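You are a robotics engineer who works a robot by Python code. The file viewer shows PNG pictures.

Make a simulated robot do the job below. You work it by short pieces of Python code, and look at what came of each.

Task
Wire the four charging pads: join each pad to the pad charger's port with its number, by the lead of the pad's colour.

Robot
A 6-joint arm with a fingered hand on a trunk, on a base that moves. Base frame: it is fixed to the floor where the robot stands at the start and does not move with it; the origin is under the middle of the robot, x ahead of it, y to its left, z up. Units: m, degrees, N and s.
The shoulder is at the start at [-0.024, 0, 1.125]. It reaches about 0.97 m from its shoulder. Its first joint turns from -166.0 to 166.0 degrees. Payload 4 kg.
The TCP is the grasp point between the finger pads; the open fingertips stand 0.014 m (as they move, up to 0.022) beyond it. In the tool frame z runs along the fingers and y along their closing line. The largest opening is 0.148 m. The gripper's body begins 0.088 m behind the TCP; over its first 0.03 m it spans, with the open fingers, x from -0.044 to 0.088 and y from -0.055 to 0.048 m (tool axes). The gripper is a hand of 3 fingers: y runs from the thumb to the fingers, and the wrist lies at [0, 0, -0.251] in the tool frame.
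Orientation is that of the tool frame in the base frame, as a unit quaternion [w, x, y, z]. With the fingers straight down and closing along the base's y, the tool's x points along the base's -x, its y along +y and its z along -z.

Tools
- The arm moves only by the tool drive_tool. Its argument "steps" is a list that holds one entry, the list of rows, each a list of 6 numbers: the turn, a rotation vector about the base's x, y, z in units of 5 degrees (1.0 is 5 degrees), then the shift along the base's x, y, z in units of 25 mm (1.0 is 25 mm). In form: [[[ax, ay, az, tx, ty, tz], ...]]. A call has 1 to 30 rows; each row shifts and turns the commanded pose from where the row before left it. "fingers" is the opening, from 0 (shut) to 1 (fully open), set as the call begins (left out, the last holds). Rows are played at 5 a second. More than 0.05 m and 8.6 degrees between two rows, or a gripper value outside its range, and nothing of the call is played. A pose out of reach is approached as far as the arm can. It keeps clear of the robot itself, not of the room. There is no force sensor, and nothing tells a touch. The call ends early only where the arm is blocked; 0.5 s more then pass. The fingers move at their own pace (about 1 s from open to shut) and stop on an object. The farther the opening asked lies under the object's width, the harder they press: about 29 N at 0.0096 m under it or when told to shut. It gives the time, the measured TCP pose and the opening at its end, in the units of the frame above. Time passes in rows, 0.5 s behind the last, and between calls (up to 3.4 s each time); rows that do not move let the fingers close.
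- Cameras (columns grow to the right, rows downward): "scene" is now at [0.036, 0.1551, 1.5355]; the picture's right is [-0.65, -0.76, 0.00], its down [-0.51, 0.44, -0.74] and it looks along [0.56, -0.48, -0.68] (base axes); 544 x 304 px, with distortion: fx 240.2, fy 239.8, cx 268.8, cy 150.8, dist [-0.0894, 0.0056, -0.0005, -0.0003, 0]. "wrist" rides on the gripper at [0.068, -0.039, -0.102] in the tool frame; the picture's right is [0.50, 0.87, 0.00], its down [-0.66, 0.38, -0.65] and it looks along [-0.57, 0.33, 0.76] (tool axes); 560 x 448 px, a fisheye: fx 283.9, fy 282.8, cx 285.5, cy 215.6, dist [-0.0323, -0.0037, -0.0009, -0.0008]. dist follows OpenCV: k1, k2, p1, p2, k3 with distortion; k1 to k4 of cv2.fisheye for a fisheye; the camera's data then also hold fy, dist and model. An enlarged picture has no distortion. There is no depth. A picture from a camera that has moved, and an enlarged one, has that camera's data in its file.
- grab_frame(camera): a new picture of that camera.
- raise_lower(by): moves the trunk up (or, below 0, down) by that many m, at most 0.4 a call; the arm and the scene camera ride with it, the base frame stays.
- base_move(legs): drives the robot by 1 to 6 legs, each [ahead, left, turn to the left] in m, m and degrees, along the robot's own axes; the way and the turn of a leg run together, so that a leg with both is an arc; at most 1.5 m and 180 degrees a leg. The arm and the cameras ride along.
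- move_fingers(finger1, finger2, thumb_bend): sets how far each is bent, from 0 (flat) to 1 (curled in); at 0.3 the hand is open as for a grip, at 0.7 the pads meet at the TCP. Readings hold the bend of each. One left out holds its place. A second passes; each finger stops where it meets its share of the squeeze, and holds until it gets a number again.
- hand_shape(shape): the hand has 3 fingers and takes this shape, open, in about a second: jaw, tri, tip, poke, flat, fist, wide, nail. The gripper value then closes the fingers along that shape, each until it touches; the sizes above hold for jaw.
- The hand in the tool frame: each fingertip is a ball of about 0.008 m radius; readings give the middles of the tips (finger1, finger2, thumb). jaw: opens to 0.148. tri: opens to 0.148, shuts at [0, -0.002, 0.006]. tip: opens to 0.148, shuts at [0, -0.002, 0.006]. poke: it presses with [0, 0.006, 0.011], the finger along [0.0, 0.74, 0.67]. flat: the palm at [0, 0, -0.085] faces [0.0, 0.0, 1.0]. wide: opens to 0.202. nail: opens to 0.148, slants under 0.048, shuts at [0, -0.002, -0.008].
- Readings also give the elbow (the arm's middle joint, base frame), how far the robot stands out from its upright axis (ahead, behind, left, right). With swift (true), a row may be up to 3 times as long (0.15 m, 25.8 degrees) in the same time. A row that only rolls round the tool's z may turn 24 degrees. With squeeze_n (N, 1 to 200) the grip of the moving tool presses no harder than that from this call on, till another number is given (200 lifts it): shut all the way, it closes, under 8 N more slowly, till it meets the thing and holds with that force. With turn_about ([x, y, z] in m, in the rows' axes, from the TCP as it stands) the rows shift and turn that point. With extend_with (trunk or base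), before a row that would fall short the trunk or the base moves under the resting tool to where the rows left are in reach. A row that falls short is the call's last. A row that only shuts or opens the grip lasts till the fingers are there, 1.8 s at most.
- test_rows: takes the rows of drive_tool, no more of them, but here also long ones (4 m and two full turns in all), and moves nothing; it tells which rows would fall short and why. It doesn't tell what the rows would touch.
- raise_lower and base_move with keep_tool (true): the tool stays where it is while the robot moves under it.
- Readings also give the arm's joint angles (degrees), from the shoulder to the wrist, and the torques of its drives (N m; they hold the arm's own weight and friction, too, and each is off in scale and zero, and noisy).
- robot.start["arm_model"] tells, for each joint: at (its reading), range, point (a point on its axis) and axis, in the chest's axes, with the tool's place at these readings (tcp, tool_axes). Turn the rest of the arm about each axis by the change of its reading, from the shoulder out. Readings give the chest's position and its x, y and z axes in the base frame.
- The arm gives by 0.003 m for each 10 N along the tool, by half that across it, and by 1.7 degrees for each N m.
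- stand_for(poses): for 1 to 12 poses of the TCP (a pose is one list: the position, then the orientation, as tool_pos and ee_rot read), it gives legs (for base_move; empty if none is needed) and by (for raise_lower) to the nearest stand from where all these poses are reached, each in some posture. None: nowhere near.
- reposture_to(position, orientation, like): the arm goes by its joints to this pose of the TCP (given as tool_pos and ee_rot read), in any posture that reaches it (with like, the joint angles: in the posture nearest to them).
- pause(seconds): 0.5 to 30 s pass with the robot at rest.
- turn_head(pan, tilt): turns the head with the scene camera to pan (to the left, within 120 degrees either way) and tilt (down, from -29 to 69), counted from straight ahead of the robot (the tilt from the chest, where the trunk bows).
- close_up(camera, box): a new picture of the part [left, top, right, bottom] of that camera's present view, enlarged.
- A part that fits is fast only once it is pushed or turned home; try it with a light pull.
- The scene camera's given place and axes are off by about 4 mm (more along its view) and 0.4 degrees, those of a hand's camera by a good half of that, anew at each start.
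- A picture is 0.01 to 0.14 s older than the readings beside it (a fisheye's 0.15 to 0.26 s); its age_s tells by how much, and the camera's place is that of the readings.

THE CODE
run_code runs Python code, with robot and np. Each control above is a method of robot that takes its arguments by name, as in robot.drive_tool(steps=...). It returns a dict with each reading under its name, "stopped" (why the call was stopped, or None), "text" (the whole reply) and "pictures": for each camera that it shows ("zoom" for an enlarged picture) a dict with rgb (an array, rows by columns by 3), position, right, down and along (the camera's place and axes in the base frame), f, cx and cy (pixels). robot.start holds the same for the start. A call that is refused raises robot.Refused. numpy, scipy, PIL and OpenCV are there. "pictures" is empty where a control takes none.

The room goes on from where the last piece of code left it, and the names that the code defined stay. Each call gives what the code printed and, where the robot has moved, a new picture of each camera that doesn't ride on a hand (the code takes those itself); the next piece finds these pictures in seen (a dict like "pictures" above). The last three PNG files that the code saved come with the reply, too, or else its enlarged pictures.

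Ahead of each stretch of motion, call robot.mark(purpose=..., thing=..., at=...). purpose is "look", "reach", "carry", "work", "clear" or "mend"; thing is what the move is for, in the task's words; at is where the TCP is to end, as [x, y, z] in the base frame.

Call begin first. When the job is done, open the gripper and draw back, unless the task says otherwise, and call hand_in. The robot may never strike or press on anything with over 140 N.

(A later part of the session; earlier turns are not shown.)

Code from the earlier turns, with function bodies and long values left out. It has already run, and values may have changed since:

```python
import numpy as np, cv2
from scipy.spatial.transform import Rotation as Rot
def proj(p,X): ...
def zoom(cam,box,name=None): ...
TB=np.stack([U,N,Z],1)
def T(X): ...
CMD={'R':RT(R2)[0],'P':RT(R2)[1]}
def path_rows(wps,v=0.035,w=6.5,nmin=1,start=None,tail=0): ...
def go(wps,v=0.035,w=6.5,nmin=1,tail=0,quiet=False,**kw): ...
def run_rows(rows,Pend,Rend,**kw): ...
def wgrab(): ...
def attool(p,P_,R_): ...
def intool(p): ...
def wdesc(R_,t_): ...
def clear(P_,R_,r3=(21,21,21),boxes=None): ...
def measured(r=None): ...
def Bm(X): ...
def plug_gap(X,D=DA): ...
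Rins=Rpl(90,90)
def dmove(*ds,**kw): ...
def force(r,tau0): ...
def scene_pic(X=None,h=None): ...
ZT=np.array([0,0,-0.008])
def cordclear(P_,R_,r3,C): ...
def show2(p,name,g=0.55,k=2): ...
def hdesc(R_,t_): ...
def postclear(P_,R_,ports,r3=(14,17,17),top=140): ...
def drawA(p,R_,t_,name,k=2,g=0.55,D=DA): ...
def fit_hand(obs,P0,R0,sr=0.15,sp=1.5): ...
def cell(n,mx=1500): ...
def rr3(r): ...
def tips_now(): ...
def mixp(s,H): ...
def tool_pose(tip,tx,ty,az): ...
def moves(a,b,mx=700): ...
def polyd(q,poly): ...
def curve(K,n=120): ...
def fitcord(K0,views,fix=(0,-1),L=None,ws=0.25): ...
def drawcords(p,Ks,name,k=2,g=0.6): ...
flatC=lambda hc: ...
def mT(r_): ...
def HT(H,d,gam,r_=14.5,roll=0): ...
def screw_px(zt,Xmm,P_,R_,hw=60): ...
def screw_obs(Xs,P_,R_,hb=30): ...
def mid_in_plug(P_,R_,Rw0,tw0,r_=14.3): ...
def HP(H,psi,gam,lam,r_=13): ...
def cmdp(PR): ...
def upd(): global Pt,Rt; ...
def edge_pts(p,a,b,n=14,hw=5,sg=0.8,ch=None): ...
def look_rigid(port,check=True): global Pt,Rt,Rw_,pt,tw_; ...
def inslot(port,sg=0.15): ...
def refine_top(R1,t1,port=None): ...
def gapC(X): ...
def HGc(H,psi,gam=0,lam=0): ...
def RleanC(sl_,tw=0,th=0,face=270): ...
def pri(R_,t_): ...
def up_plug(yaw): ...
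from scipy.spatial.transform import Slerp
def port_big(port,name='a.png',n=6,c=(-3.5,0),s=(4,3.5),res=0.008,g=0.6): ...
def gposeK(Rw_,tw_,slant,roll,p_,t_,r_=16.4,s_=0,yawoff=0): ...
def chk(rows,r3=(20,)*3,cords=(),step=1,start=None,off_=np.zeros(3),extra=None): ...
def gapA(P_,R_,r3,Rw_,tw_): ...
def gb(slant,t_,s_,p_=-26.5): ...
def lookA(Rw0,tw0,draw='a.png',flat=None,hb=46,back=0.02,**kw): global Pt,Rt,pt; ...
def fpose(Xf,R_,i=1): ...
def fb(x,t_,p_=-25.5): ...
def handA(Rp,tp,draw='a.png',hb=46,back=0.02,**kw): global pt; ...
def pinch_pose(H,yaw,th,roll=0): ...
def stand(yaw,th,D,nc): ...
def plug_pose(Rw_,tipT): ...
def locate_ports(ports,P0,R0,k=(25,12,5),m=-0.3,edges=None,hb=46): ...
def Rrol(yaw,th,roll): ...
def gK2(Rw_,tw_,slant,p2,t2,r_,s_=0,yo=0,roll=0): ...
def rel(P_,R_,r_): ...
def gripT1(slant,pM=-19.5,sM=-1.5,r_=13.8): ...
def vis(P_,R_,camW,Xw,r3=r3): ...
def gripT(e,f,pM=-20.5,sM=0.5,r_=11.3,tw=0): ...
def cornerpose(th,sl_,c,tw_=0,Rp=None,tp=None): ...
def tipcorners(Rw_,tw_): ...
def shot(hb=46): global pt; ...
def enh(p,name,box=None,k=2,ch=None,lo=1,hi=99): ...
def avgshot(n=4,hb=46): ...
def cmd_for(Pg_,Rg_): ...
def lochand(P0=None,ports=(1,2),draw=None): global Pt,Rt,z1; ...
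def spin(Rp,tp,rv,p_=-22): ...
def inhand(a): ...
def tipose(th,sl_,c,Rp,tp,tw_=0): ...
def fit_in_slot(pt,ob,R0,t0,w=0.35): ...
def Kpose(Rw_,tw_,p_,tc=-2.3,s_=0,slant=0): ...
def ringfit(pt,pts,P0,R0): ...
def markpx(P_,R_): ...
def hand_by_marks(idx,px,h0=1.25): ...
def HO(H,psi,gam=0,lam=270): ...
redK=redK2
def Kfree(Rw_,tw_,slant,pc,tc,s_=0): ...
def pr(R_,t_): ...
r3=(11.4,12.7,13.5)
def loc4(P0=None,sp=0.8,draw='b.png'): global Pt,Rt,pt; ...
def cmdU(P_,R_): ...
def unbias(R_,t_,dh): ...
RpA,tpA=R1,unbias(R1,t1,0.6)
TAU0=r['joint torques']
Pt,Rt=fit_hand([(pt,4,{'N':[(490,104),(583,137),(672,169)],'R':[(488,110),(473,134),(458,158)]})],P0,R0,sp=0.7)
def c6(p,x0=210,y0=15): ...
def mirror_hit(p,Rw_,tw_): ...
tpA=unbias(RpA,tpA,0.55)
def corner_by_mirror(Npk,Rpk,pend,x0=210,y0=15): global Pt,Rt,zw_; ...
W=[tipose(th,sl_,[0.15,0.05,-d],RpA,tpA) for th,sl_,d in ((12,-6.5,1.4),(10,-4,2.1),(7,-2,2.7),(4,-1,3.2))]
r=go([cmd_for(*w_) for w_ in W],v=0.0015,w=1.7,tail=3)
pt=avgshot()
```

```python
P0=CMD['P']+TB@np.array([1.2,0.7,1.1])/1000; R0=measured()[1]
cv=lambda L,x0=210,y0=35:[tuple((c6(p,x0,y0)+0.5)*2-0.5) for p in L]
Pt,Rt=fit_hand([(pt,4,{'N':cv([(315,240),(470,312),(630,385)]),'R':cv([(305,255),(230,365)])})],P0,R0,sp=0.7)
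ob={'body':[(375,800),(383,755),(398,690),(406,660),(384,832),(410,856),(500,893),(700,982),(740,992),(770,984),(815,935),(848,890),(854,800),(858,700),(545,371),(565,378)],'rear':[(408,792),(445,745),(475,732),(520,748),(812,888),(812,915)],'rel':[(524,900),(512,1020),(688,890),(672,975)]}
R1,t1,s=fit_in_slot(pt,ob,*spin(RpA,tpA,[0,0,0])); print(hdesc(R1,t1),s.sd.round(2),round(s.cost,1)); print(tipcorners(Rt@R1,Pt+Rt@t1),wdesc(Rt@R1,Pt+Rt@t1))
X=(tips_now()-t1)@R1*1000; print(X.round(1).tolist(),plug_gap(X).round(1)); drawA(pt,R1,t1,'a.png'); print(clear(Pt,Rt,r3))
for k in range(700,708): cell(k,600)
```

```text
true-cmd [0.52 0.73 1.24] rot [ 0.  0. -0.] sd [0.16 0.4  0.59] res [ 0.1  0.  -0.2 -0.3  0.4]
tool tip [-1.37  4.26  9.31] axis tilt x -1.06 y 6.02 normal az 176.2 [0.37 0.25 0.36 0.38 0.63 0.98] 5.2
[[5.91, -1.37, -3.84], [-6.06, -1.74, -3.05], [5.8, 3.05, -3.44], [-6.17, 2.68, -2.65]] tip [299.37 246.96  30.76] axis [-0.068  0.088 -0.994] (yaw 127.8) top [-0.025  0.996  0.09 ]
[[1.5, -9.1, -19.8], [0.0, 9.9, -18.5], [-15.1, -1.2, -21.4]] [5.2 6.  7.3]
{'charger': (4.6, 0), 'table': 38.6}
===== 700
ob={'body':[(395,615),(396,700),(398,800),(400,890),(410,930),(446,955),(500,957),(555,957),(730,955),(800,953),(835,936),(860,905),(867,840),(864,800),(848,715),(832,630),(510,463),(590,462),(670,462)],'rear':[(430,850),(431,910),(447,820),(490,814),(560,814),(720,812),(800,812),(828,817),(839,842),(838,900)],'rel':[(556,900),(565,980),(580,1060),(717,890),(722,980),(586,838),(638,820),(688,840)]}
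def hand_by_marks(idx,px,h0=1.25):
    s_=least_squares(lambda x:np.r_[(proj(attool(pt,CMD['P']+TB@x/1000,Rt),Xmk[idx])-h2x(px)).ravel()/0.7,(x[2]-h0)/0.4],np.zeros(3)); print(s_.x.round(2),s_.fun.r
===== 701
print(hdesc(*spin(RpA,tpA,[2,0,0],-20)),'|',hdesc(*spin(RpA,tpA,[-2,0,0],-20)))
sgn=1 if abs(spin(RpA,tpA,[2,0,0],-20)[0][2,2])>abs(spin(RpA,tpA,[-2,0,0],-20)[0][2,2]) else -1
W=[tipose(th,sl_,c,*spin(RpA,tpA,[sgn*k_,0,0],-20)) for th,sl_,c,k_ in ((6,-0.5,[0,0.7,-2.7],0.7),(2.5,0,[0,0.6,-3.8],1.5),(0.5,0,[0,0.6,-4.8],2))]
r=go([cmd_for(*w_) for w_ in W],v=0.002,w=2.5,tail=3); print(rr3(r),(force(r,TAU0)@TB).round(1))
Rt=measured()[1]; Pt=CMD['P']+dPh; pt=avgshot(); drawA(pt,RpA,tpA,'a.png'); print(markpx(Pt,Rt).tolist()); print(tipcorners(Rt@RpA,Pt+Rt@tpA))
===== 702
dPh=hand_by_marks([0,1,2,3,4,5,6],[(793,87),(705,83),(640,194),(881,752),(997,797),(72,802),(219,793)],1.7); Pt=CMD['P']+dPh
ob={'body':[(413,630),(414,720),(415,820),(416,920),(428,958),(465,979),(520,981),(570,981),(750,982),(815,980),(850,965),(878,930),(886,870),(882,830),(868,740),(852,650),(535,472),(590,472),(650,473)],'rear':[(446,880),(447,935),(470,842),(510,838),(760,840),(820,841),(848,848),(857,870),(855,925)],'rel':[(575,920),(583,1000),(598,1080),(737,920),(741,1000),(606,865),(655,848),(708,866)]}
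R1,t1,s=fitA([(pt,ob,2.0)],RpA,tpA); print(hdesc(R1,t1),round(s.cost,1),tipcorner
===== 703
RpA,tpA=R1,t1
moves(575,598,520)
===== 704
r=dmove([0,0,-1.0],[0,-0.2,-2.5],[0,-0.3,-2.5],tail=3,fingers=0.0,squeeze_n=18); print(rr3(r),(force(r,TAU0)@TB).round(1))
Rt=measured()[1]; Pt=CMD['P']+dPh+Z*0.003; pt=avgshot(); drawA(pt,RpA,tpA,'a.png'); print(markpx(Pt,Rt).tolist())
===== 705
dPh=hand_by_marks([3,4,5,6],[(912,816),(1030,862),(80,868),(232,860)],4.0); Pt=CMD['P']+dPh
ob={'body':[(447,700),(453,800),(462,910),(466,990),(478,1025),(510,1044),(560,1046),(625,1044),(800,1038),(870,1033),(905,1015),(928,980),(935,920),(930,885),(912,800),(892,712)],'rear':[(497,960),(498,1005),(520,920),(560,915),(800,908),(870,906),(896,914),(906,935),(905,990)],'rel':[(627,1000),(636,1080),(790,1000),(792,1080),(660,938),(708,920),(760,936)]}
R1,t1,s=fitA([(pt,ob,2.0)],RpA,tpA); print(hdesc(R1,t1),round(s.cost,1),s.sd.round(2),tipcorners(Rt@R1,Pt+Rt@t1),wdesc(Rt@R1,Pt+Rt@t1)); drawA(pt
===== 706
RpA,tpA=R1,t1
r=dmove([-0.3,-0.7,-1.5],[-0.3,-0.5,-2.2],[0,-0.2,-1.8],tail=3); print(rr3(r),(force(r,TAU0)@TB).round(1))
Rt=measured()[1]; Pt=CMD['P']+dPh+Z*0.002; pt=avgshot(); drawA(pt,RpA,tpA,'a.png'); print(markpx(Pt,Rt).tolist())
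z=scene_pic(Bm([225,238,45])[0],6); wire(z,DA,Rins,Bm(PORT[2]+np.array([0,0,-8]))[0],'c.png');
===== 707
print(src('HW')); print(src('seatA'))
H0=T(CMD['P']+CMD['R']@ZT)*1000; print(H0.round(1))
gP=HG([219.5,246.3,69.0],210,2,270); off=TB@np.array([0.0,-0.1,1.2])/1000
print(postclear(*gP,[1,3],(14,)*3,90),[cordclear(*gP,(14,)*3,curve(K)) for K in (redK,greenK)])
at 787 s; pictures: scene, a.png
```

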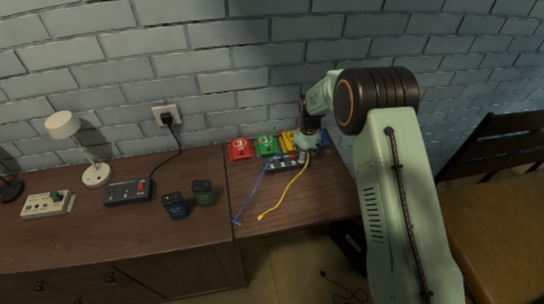

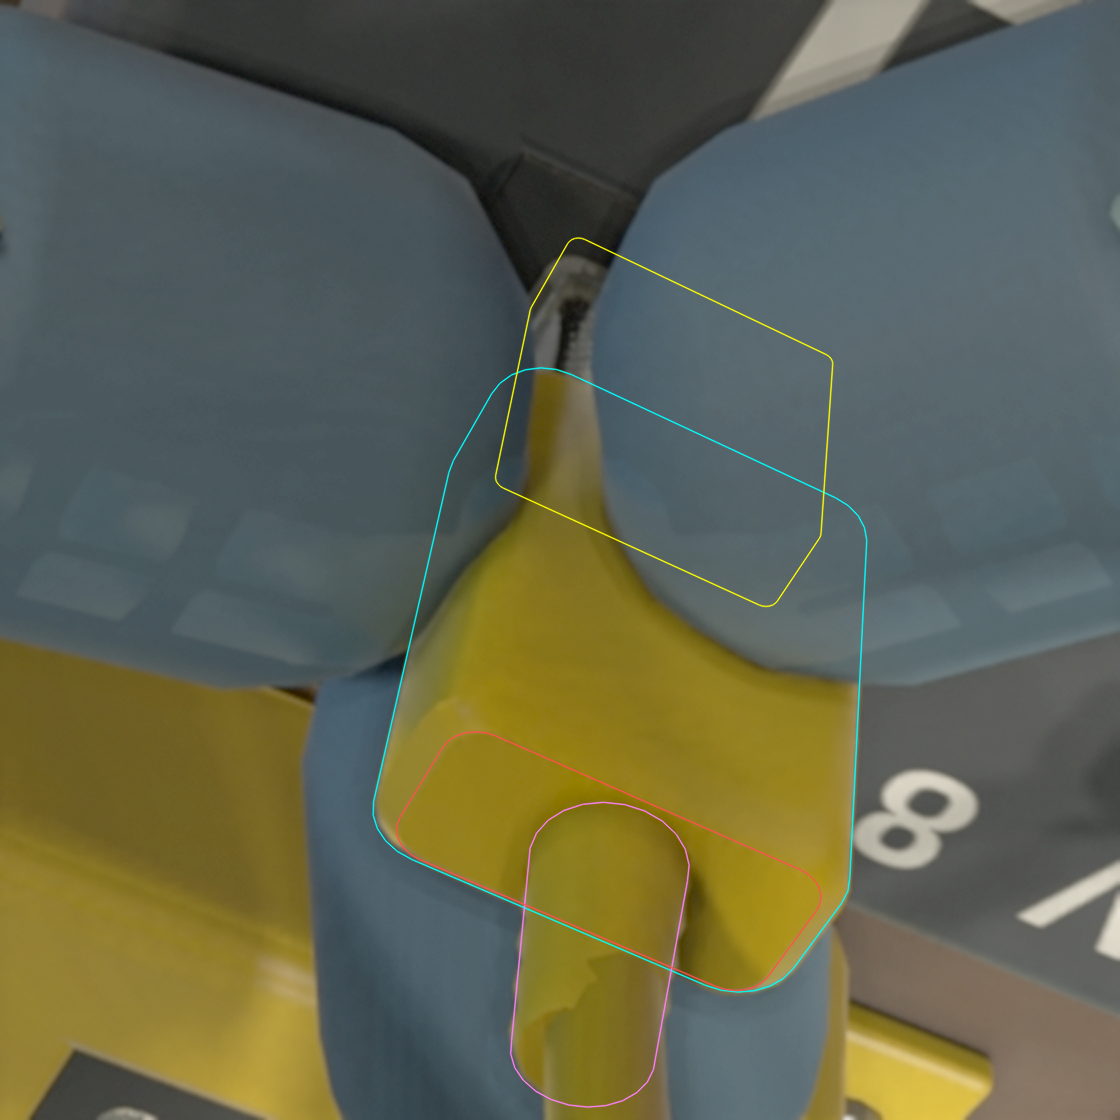

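```python
RpA,tpA=R1,unbias(R1,t1,0.5)
a_,b_=spin(RpA,tpA,[0,3,0],-19.5),spin(RpA,tpA,[0,-3,0],-19.5); print(hdesc(*a_),'|',hdesc(*b_))
sg=3 if a_[0][1,2]<b_[0][1,2] else -3
W=[tipose(2.5,-1.5,[0,0.15,-3.3],*spin(RpA,tpA,[0,sg*0.6,0],-19.5),1),tipose(0.5,0,[0,0.1,-4.2],*spin(RpA,tpA,[0,sg,0],-19.5),1)]
print([((cmd_for(*w_)[0]-CMD['P'])@TB*1000).round(2) for w_ in W])
r=go([cmd_for(*w_) for w_ in W],v=0.002,w=2.0,tail=0)
r=dmove([0,0,-0.8],[-0.2,-0.2,-2.3],[-0.2,-0.3,-2.3],tail=3,fingers=0.0,squeeze_n=18); print(rr3(r),(force(r,TAU0)@TB).round(1))
RpA,tpA=spin(RpA,tpA,[0,sg,0],-19.5)
pt=avgshot(); drawA(pt,RpA,tpA,'a.png'); enh(pt,'c.png',box=[210,55,380,245],k=6,hi=97)
```

```text
tool tip [-0.99  5.1   8.66] axis tilt x -0.86 y 9.01 normal az 176.2 | tool tip [-1.13  3.07  8.87] axis tilt x -1.27 y 3.02 normal az 176.2
[array([-0.72,  0.21, -0.42]), array([-1.18,  0.47, -1.26])]
t 788.0 tcp(T) [302.6087 245.7854  38.1   ] err mm(T) [1.0796 1.2524 0.5025] rot err [ 0.1366  0.0931 -0.071 ] stopped None
 bend [0.74, 0.74, 0.61] tips [[0.0093, 0.0046, -0.0093], [-0.0104, 0.0035, -0.0089], [-0.001, -0.0118, -0.0106]] 
 q [5.0, 50.4, 0.0, 74.0, -2.9, 48.6, -90.3] tau [1.58, -20.81, 0.66, -4.33, 0.02, 0.01, -0.12]
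t 789.4 tcp(T) [301.9101 245.6764  36.7   ] err mm(T) [0.781  1.6433 4.5025] rot err [ 0.2502  0.1074 -0.0683] stopped None
 bend [0.75, 0.74, 0.62] tips [[0.0086, 0.0024, -0.01], [-0.0092, 0.0048, -0.0089], [-0.0007, -0.01, -0.012]] 
 q [4.9, 50.6, 0.0, 74.1, -2.8, 48.3, -90.4] tau [0.74, -17.69, 0.51, -2.69, 0.22, 0.1, -0.24]
[ 8.9 10.4 10. ] [-2.2  0.6  7.3]
at 789 s; pictures: scene, a.png, c.png
```

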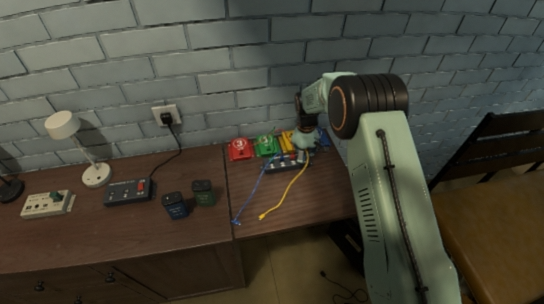

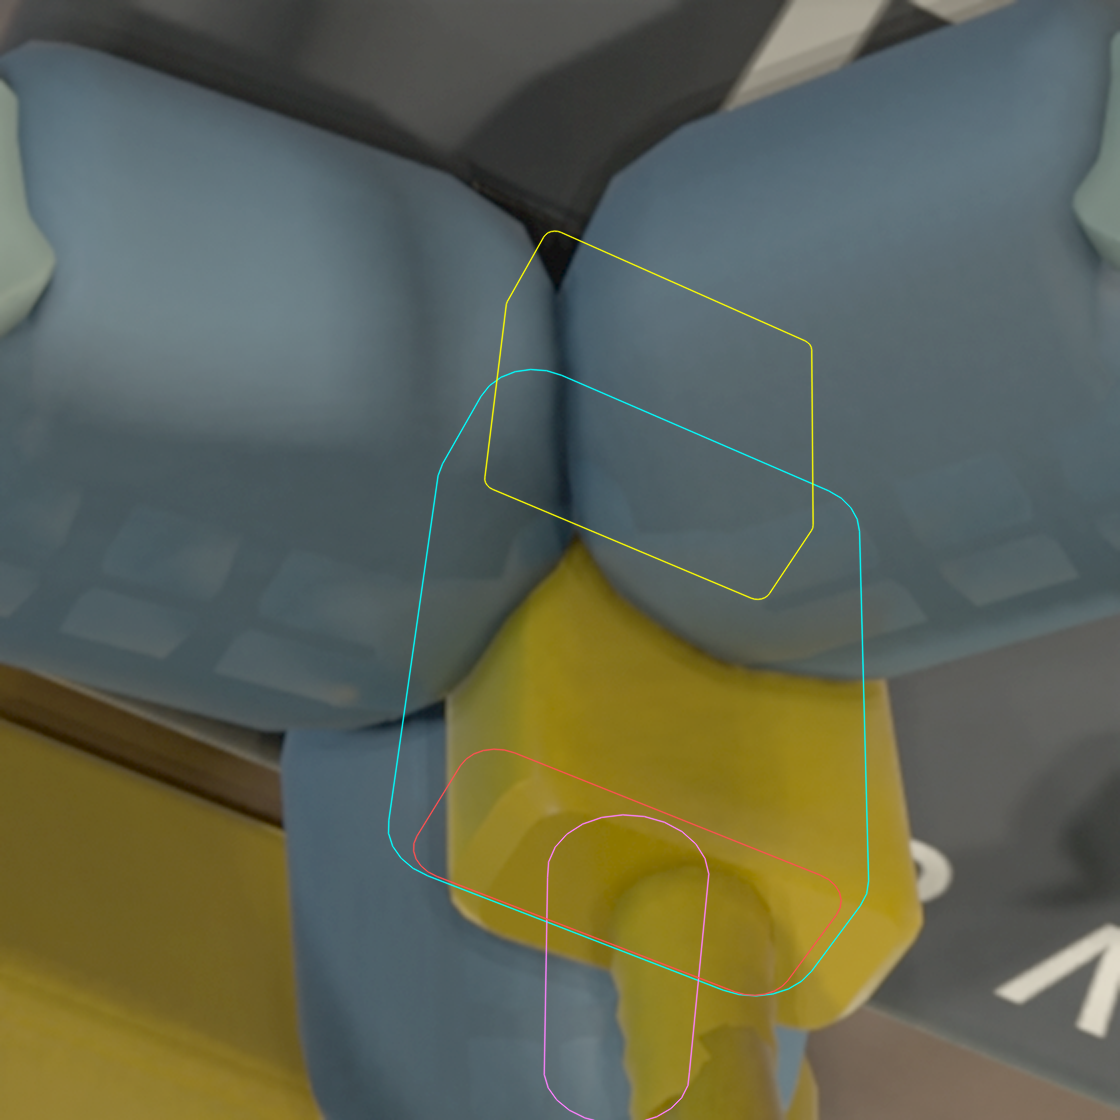

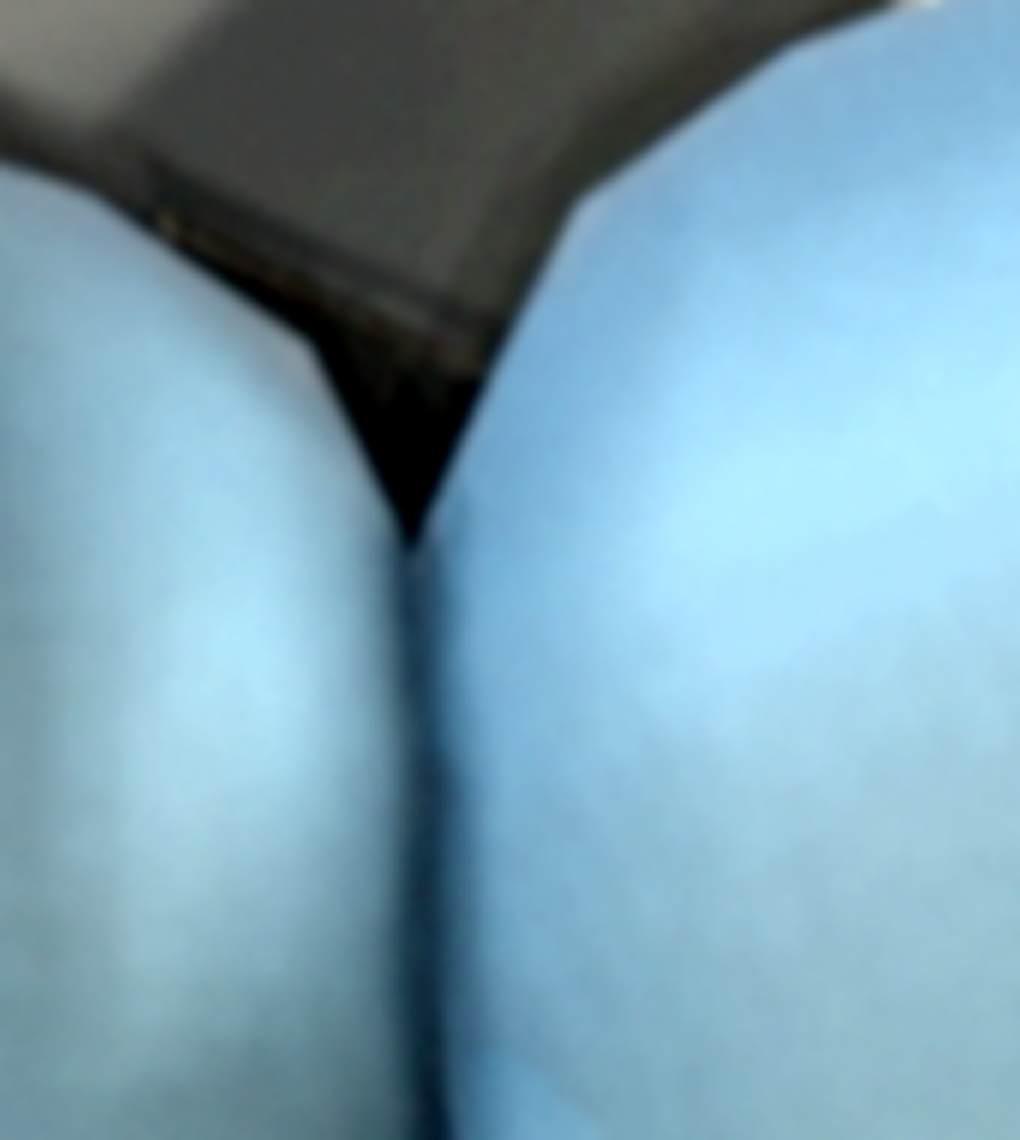

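```python
P0=CMD['P']+TB@np.array([0.6,1.3,4.6])/1000; R0=measured()[1]
Pt,Rt=fit_hand([(pt,4,{'N':cv([(170,222),(400,325),(470,360)],210,55)})],P0,R0,sp=0.6)
ob={'body':[(446,710),(448,800),(451,890),(462,915),(490,934),(550,953),(605,968),(785,1024),(815,1029),(845,1015),(885,970),(920,920),(915,860),(900,770),(886,690)],'rear':[(490,875),(525,825),(555,812),(600,822),(860,905),(890,925),(885,955)],'rel':[(611,950),(625,1060),(773,950),(777,1050),(630,890),(690,864),(750,885)]}
R1,t1,s=fit_in_slot(pt,ob,*spin(RpA,tpA,[0,0,0]),w=0.6); print(hdesc(R1,t1),s.sd.round(2),round(s.cost,1)); print(tipcorners(Rt@R1,Pt+Rt@t1),wdesc(Rt@R1,Pt+Rt@t1))
X=(tips_now()-t1)@R1*1000; print(X.round(1).tolist(),plug_gap(X).round(1)); drawA(pt,R1,t1,'a.png'); print(clear(Pt,Rt,(8.9,10.4,10)))
z=scene_pic(Bm([300,238,48])[0],7); drawA(z,Rt@R1,Pt+Rt@t1,'c.png'); show2(wgrab(),'b.png',0.7,2)
```

```text
true-cmd [0.6  0.82 4.37] rot [ 0.  0. -0.] sd [0.6  0.36 0.61] res [ 0.2 -0.2  0.1]
tool tip [-1.85  2.54  8.6 ] axis tilt x -1.39 y -2.64 normal az 176.7 [0.49 0.36 0.39 0.47 0.64 0.91] 3.0
[[6.19, -1.77, -5.62], [-5.75, -1.86, -6.76], [6.15, 2.67, -5.58], [-5.79, 2.58, -6.73]] tip [299.7  246.7   27.83] axis [ 0.095  0.008 -0.995] (yaw 4.7) top [-0.009  1.     0.007]
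[[-0.9, -9.6, -19.1], [-1.1, 9.4, -18.8], [-14.5, -1.3, -19.4]] [5.7 5.5 6.7]
{'charger': (1.6, 19), 'table': 35.6}
at 789 s; pictures: scene, a.png, c.png, b.png
```

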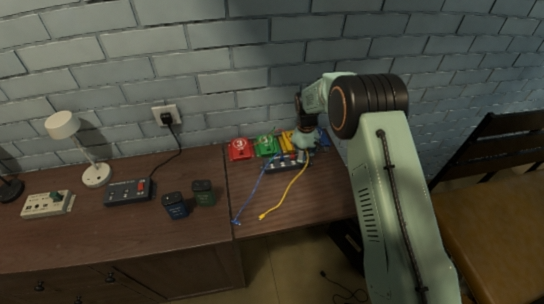

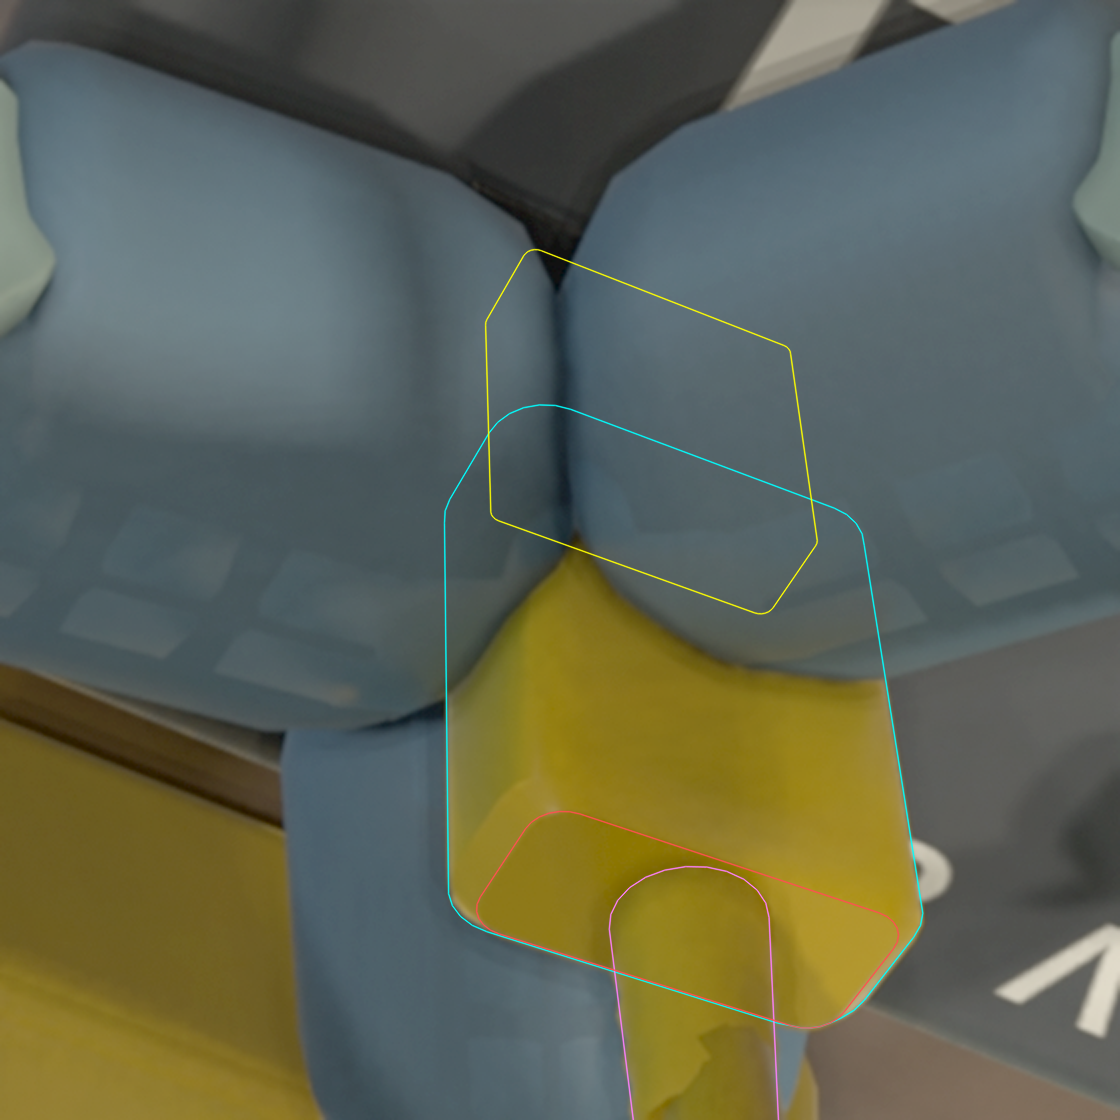

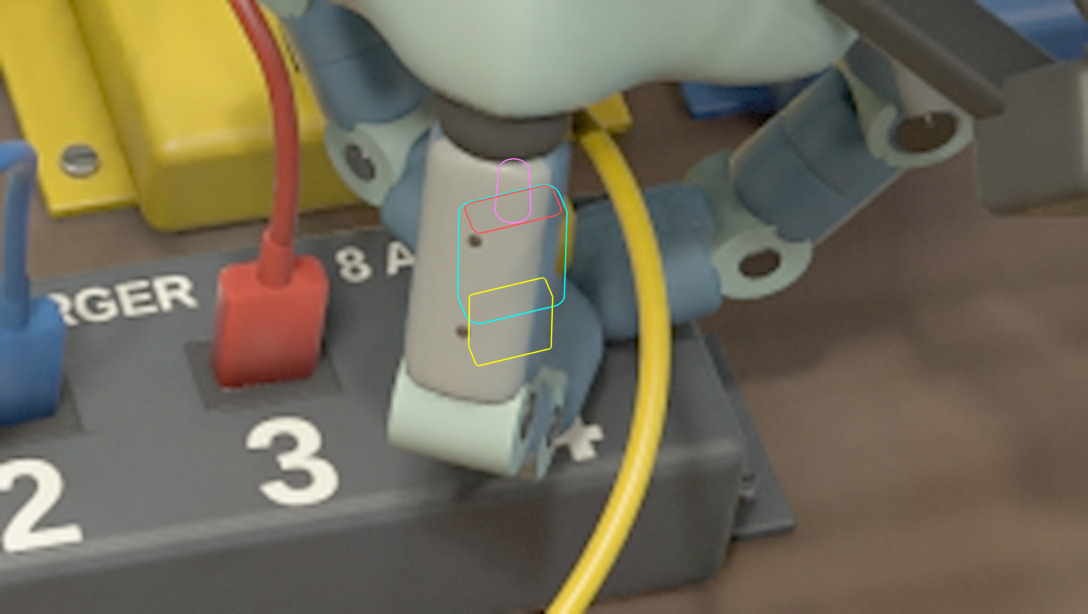

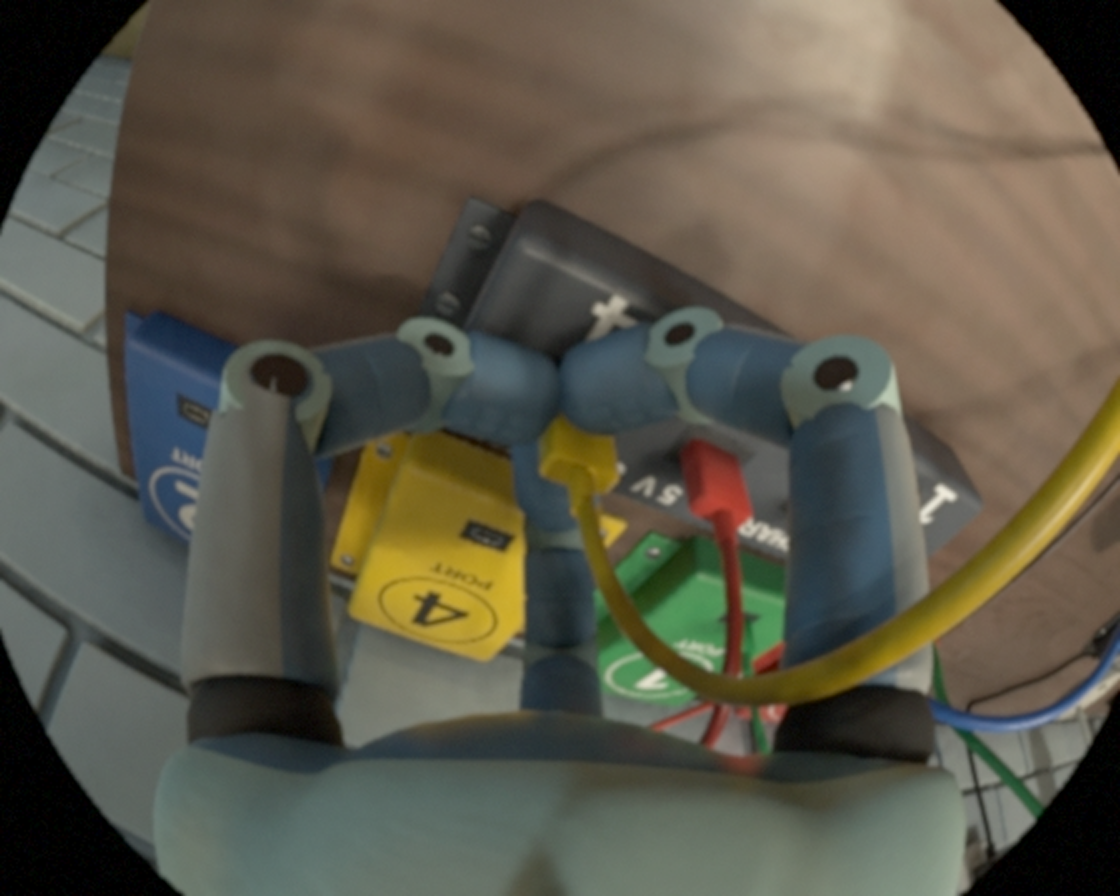

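```python
RpA,tpA=R1,t1
r=dmove([0.9,0,-0.6],[0.8,-0.2,-1.3],[0.2,-0.2,-1.6],tail=3); print(rr3(r),(force(r,TAU0)@TB).round(1))
pt=avgshot(); drawA(pt,RpA,tpA,'a.png'); show2(wgrab(),'b.png',0.7,2)
print(T(measured()[0]+measured()[1]@ZT)*1000,T(CMD['P']+CMD['R']@ZT)*1000)
```

```text
t 790.7 tcp(T) [302.8639 244.6086  33.8   ] err mm(T) [-0.1652  0.9756  5.1025] rot err [0.3467 0.2358 0.0459] stopped None
 bend [0.75, 0.74, 0.62] tips [[0.0086, 0.0024, -0.01], [-0.0099, 0.0032, -0.0101], [-0.0004, -0.0093, -0.011]] 
 q [5.1, 50.8, 0.0, 74.1, -2.8, 48.0, -90.5] tau [1.51, -16.31, 0.34, -1.98, -0.01, 0.19, -0.15]
[ 8.9 10.4  9.3] [-2.3 -0.7  9.3]
[302.4968 244.7076  41.791 ] [302.6292 243.7807  36.6861]
at 791 s; pictures: scene, a.png, b.png
```

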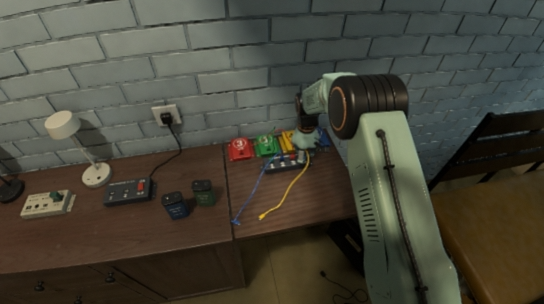

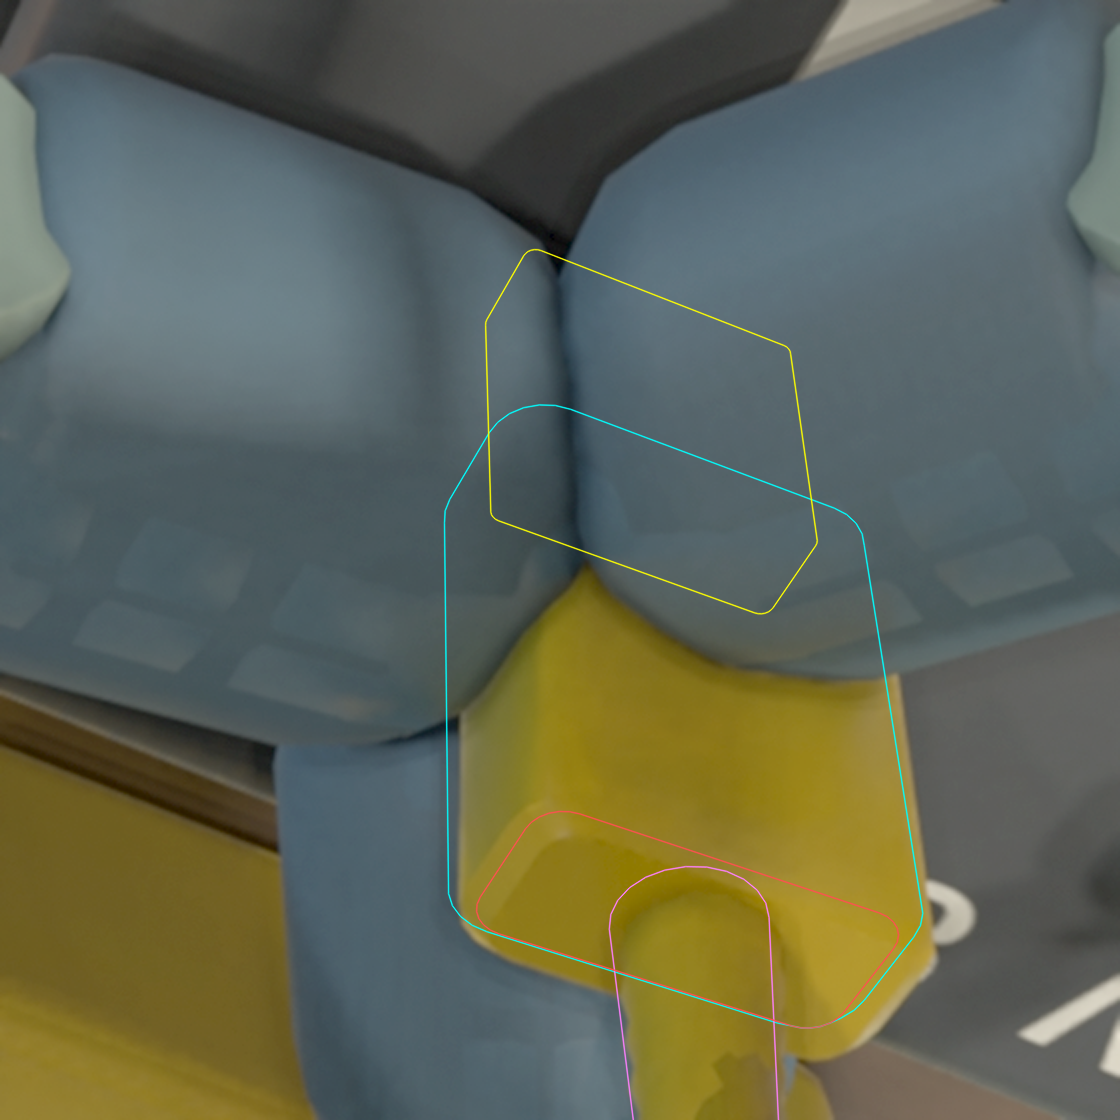

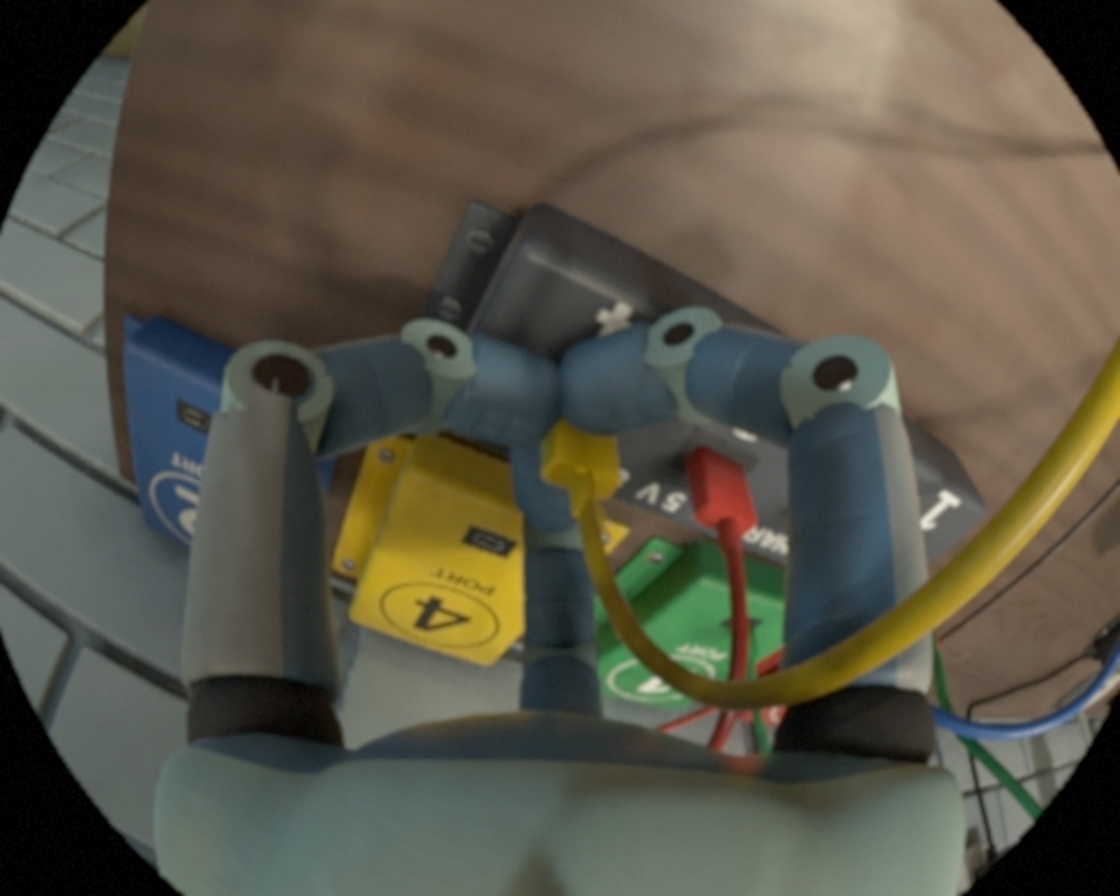

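```python
robot.mark(purpose='work',thing="yellow lead's wide plug: press it home in port 4",at=[float(x) for x in Bm([299.5,245,53])[0]])
r=dmove([0.1,0.4,2.6],[0,0.5,2.6])
off=TB@np.array([0.3,0.1,1.2])/1000
gP=HO([299.5,245.0,69.5],210,1.5,270); sl=Slerp([0,1],Rot.from_matrix([CMD['R'],gP[1]])); H1=T(CMD['P']+CMD['R']@ZT)*1000
rows=[[0.]*6]+path_rows([mixp(0.15,H1+[-2,0.8,8]),mixp(0.6,[299.5,245.3,60]),gP],v=0.007,w=5.5,tail=3)
chk(rows,(19,)*3,[redK],off_=off,step=2,extra=lambda P_,R_:postclear(P_,R_,[3,4],(19,)*3,66))
r=run_rows(rows,*gP,fingers=0.16,squeeze_n=200); TAU0=r['joint torques']; print(rr3(r))
Rt=measured()[1]; Pt=CMD['P']+off
q=proj(attool(wgrab(),Pt,Rt),Bm([299.5,246.3,48])[0])[0]; pt=intool(zoom('wrist',[q[0]-46,q[1]-46,q[0]+46,q[1]+46])); drawA(pt,Rt.T@Rins,Rt.T@(Bm([299.5,246.3,26.5])[0]-Pt),'a.png'); show2(wgrab(),'b.png',0.7,2)
```

```text
t 791.5 tcp(T) [304.564  245.5466  35.8   ] err mm(T) [1.4349 1.0136 1.9025] rot err [ 0.2502  0.1074 -0.0683] stopped None
 bend [0.75, 0.74, 0.62] tips [[0.0086, 0.0024, -0.01], [-0.01, 0.0032, -0.0093], [-0.0004, -0.0093, -0.011]] 
 q [5.1, 50.8, 0.0, 73.9, -2.8, 48.4, -90.5] tau [1.18, -22.51, 0.21, -4.45, 0.01, -0.05, -0.01]
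[301. 245.  51.] {'charger': (7.8, 19), 'table': 41.8} [(18.0, 33)] [  5.  50.   0.  74.  -2.  49. -86.] {3: (16, 23), 4: (4, 8)}
[300. 245.  60.] {'table': 51.2} [(16.1, 5)] [  6.  49.   0.  75.  -0.  48. -77.] {3: (12, 16), 4: (4, 7)}
[300. 245.  68.] {'table': 59.0} [(10.2, 5)] [  6.  47.   0.  77.   1.  47. -69.] {3: (13, 12), 4: (8, 7)}
[300. 245.  69.] {'table': 60.7} [(9.0, 5)] [  6.  47.   0.  77.   1.  47. -67.] {3: (14, 12), 4: (9, 8)}
rows 11 bad 0
t 794.5 tcp(T) [299.8647 244.8419  60.3   ] err mm(T) [ 0.6647 -0.2675 -0.0027] rot err [-0.1079  0.0724 -0.0282] stopped None
 bend [0.69, 0.69, 0.57] tips [[0.0169, 0.0105, -0.0074], [-0.0175, 0.0102, -0.0081], [0.0002, -0.0201, -0.0081]] 
 q [6.0, 47.1, 0.0, 76.8, 1.4, 47.1, -66.9] tau [1.7, -23.51, 0.15, -6.02, -0.05, -0.24, -0.14]
[19.9 20.3 20.1]
at 795 s; pictures: scene, a.png, b.png
```

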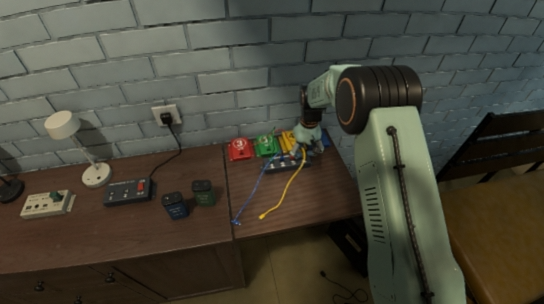

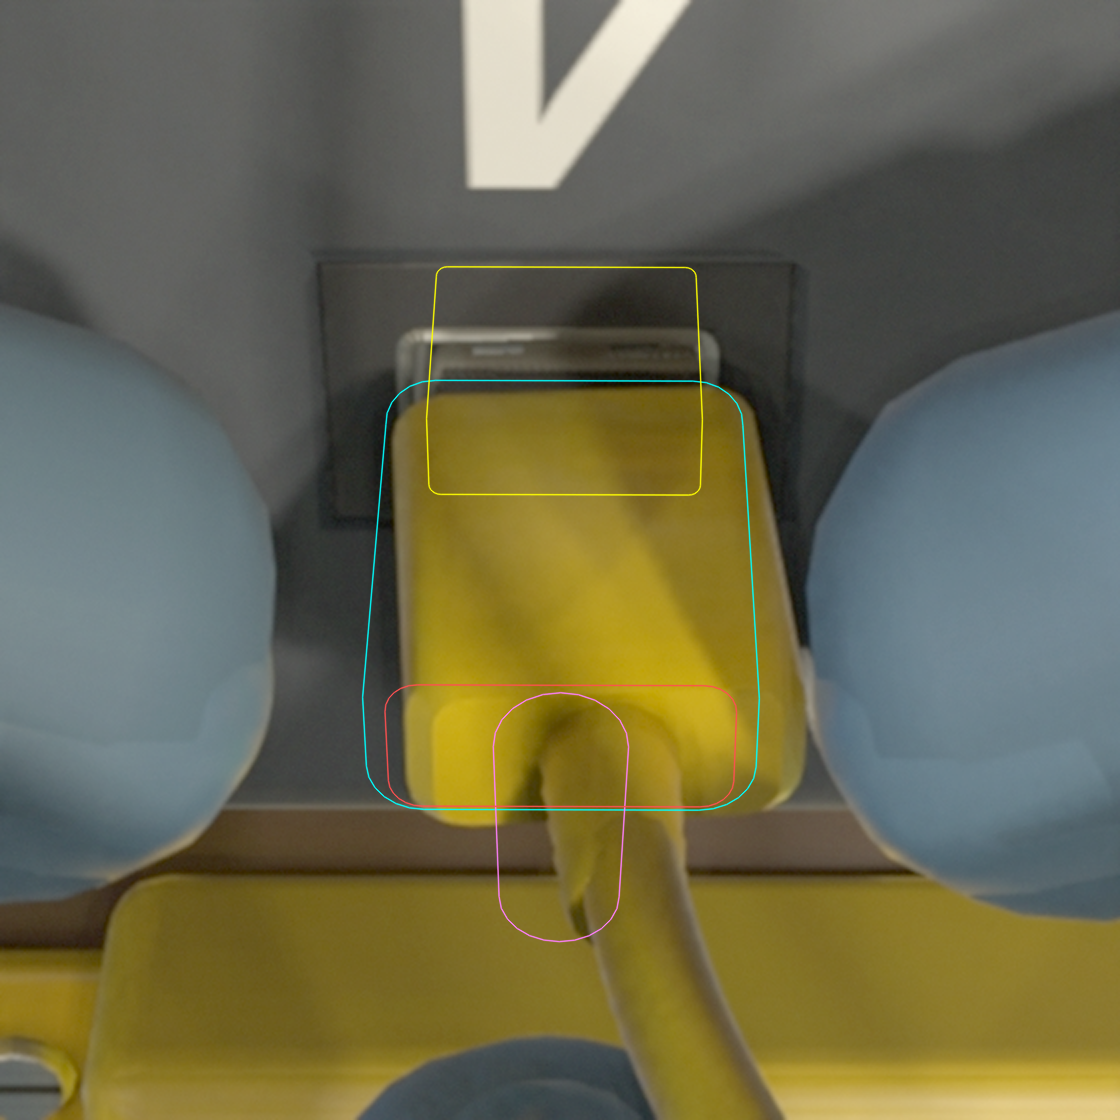

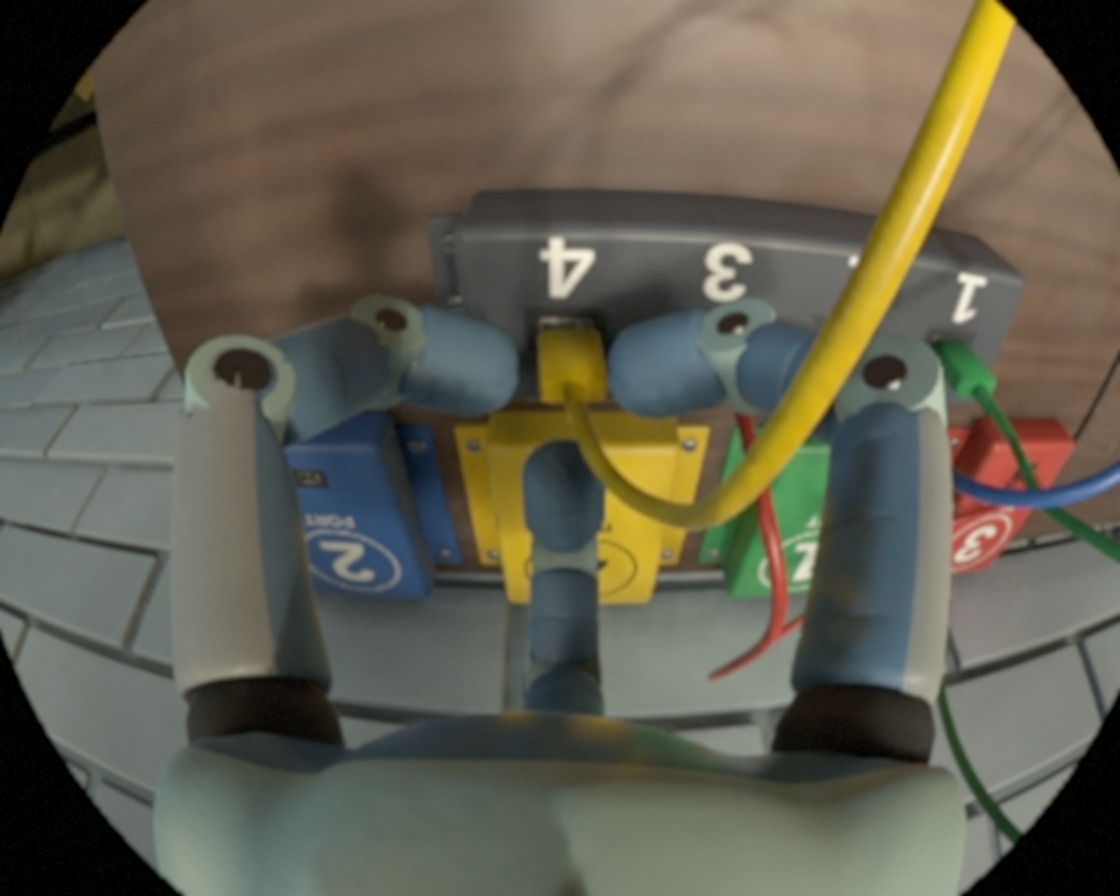

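```python
r=dmove([-0.2,0,-0.4],[0,0,-2.3],[0,0,-3.0],[-0.2,-0.3,-3.5],[-0.4,-0.4,-3.5],[-0.4,-0.4,-3.5],[-0.4,-0.3,-3.3],tail=3,fingers=0.06); print(rr3(r),(force(r,TAU0)@TB).round(1))
Pt,Rt=measured(); print(T(Pt+Rt@ZT)*1000,T(CMD['P']+CMD['R']@ZT)*1000); pt=avgshot(2); show2(pt,'a.png',0.55,2)
z=scene_pic(Bm([290,240,45])[0],8); show2(z,'c.png',0.55,2)
```

```text
t 797.6 tcp(T) [299.0728 246.0638  49.6   ] err mm(T) [1.4728 2.3544 8.7973] rot err [ 0.2208 -0.077  -0.286 ] stopped None
 bend [0.76, 0.74, 0.92] tips [[0.0061, 0.0034, -0.0129], [-0.0084, 0.0034, -0.0102], [0.0005, -0.0093, -0.012]] 
 q [5.9, 48.1, 0.0, 77.0, 1.3, 45.6, -66.6] tau [0.55, -12.21, 0.67, -1.13, 0.23, -0.06, -0.04]
[7.  9.1 9.3] [-0.3  1.5 17.5]
[299.061  245.8236  57.5964] [297.6 243.5  48.8]
at 798 s; pictures: scene, a.png, c.png
```

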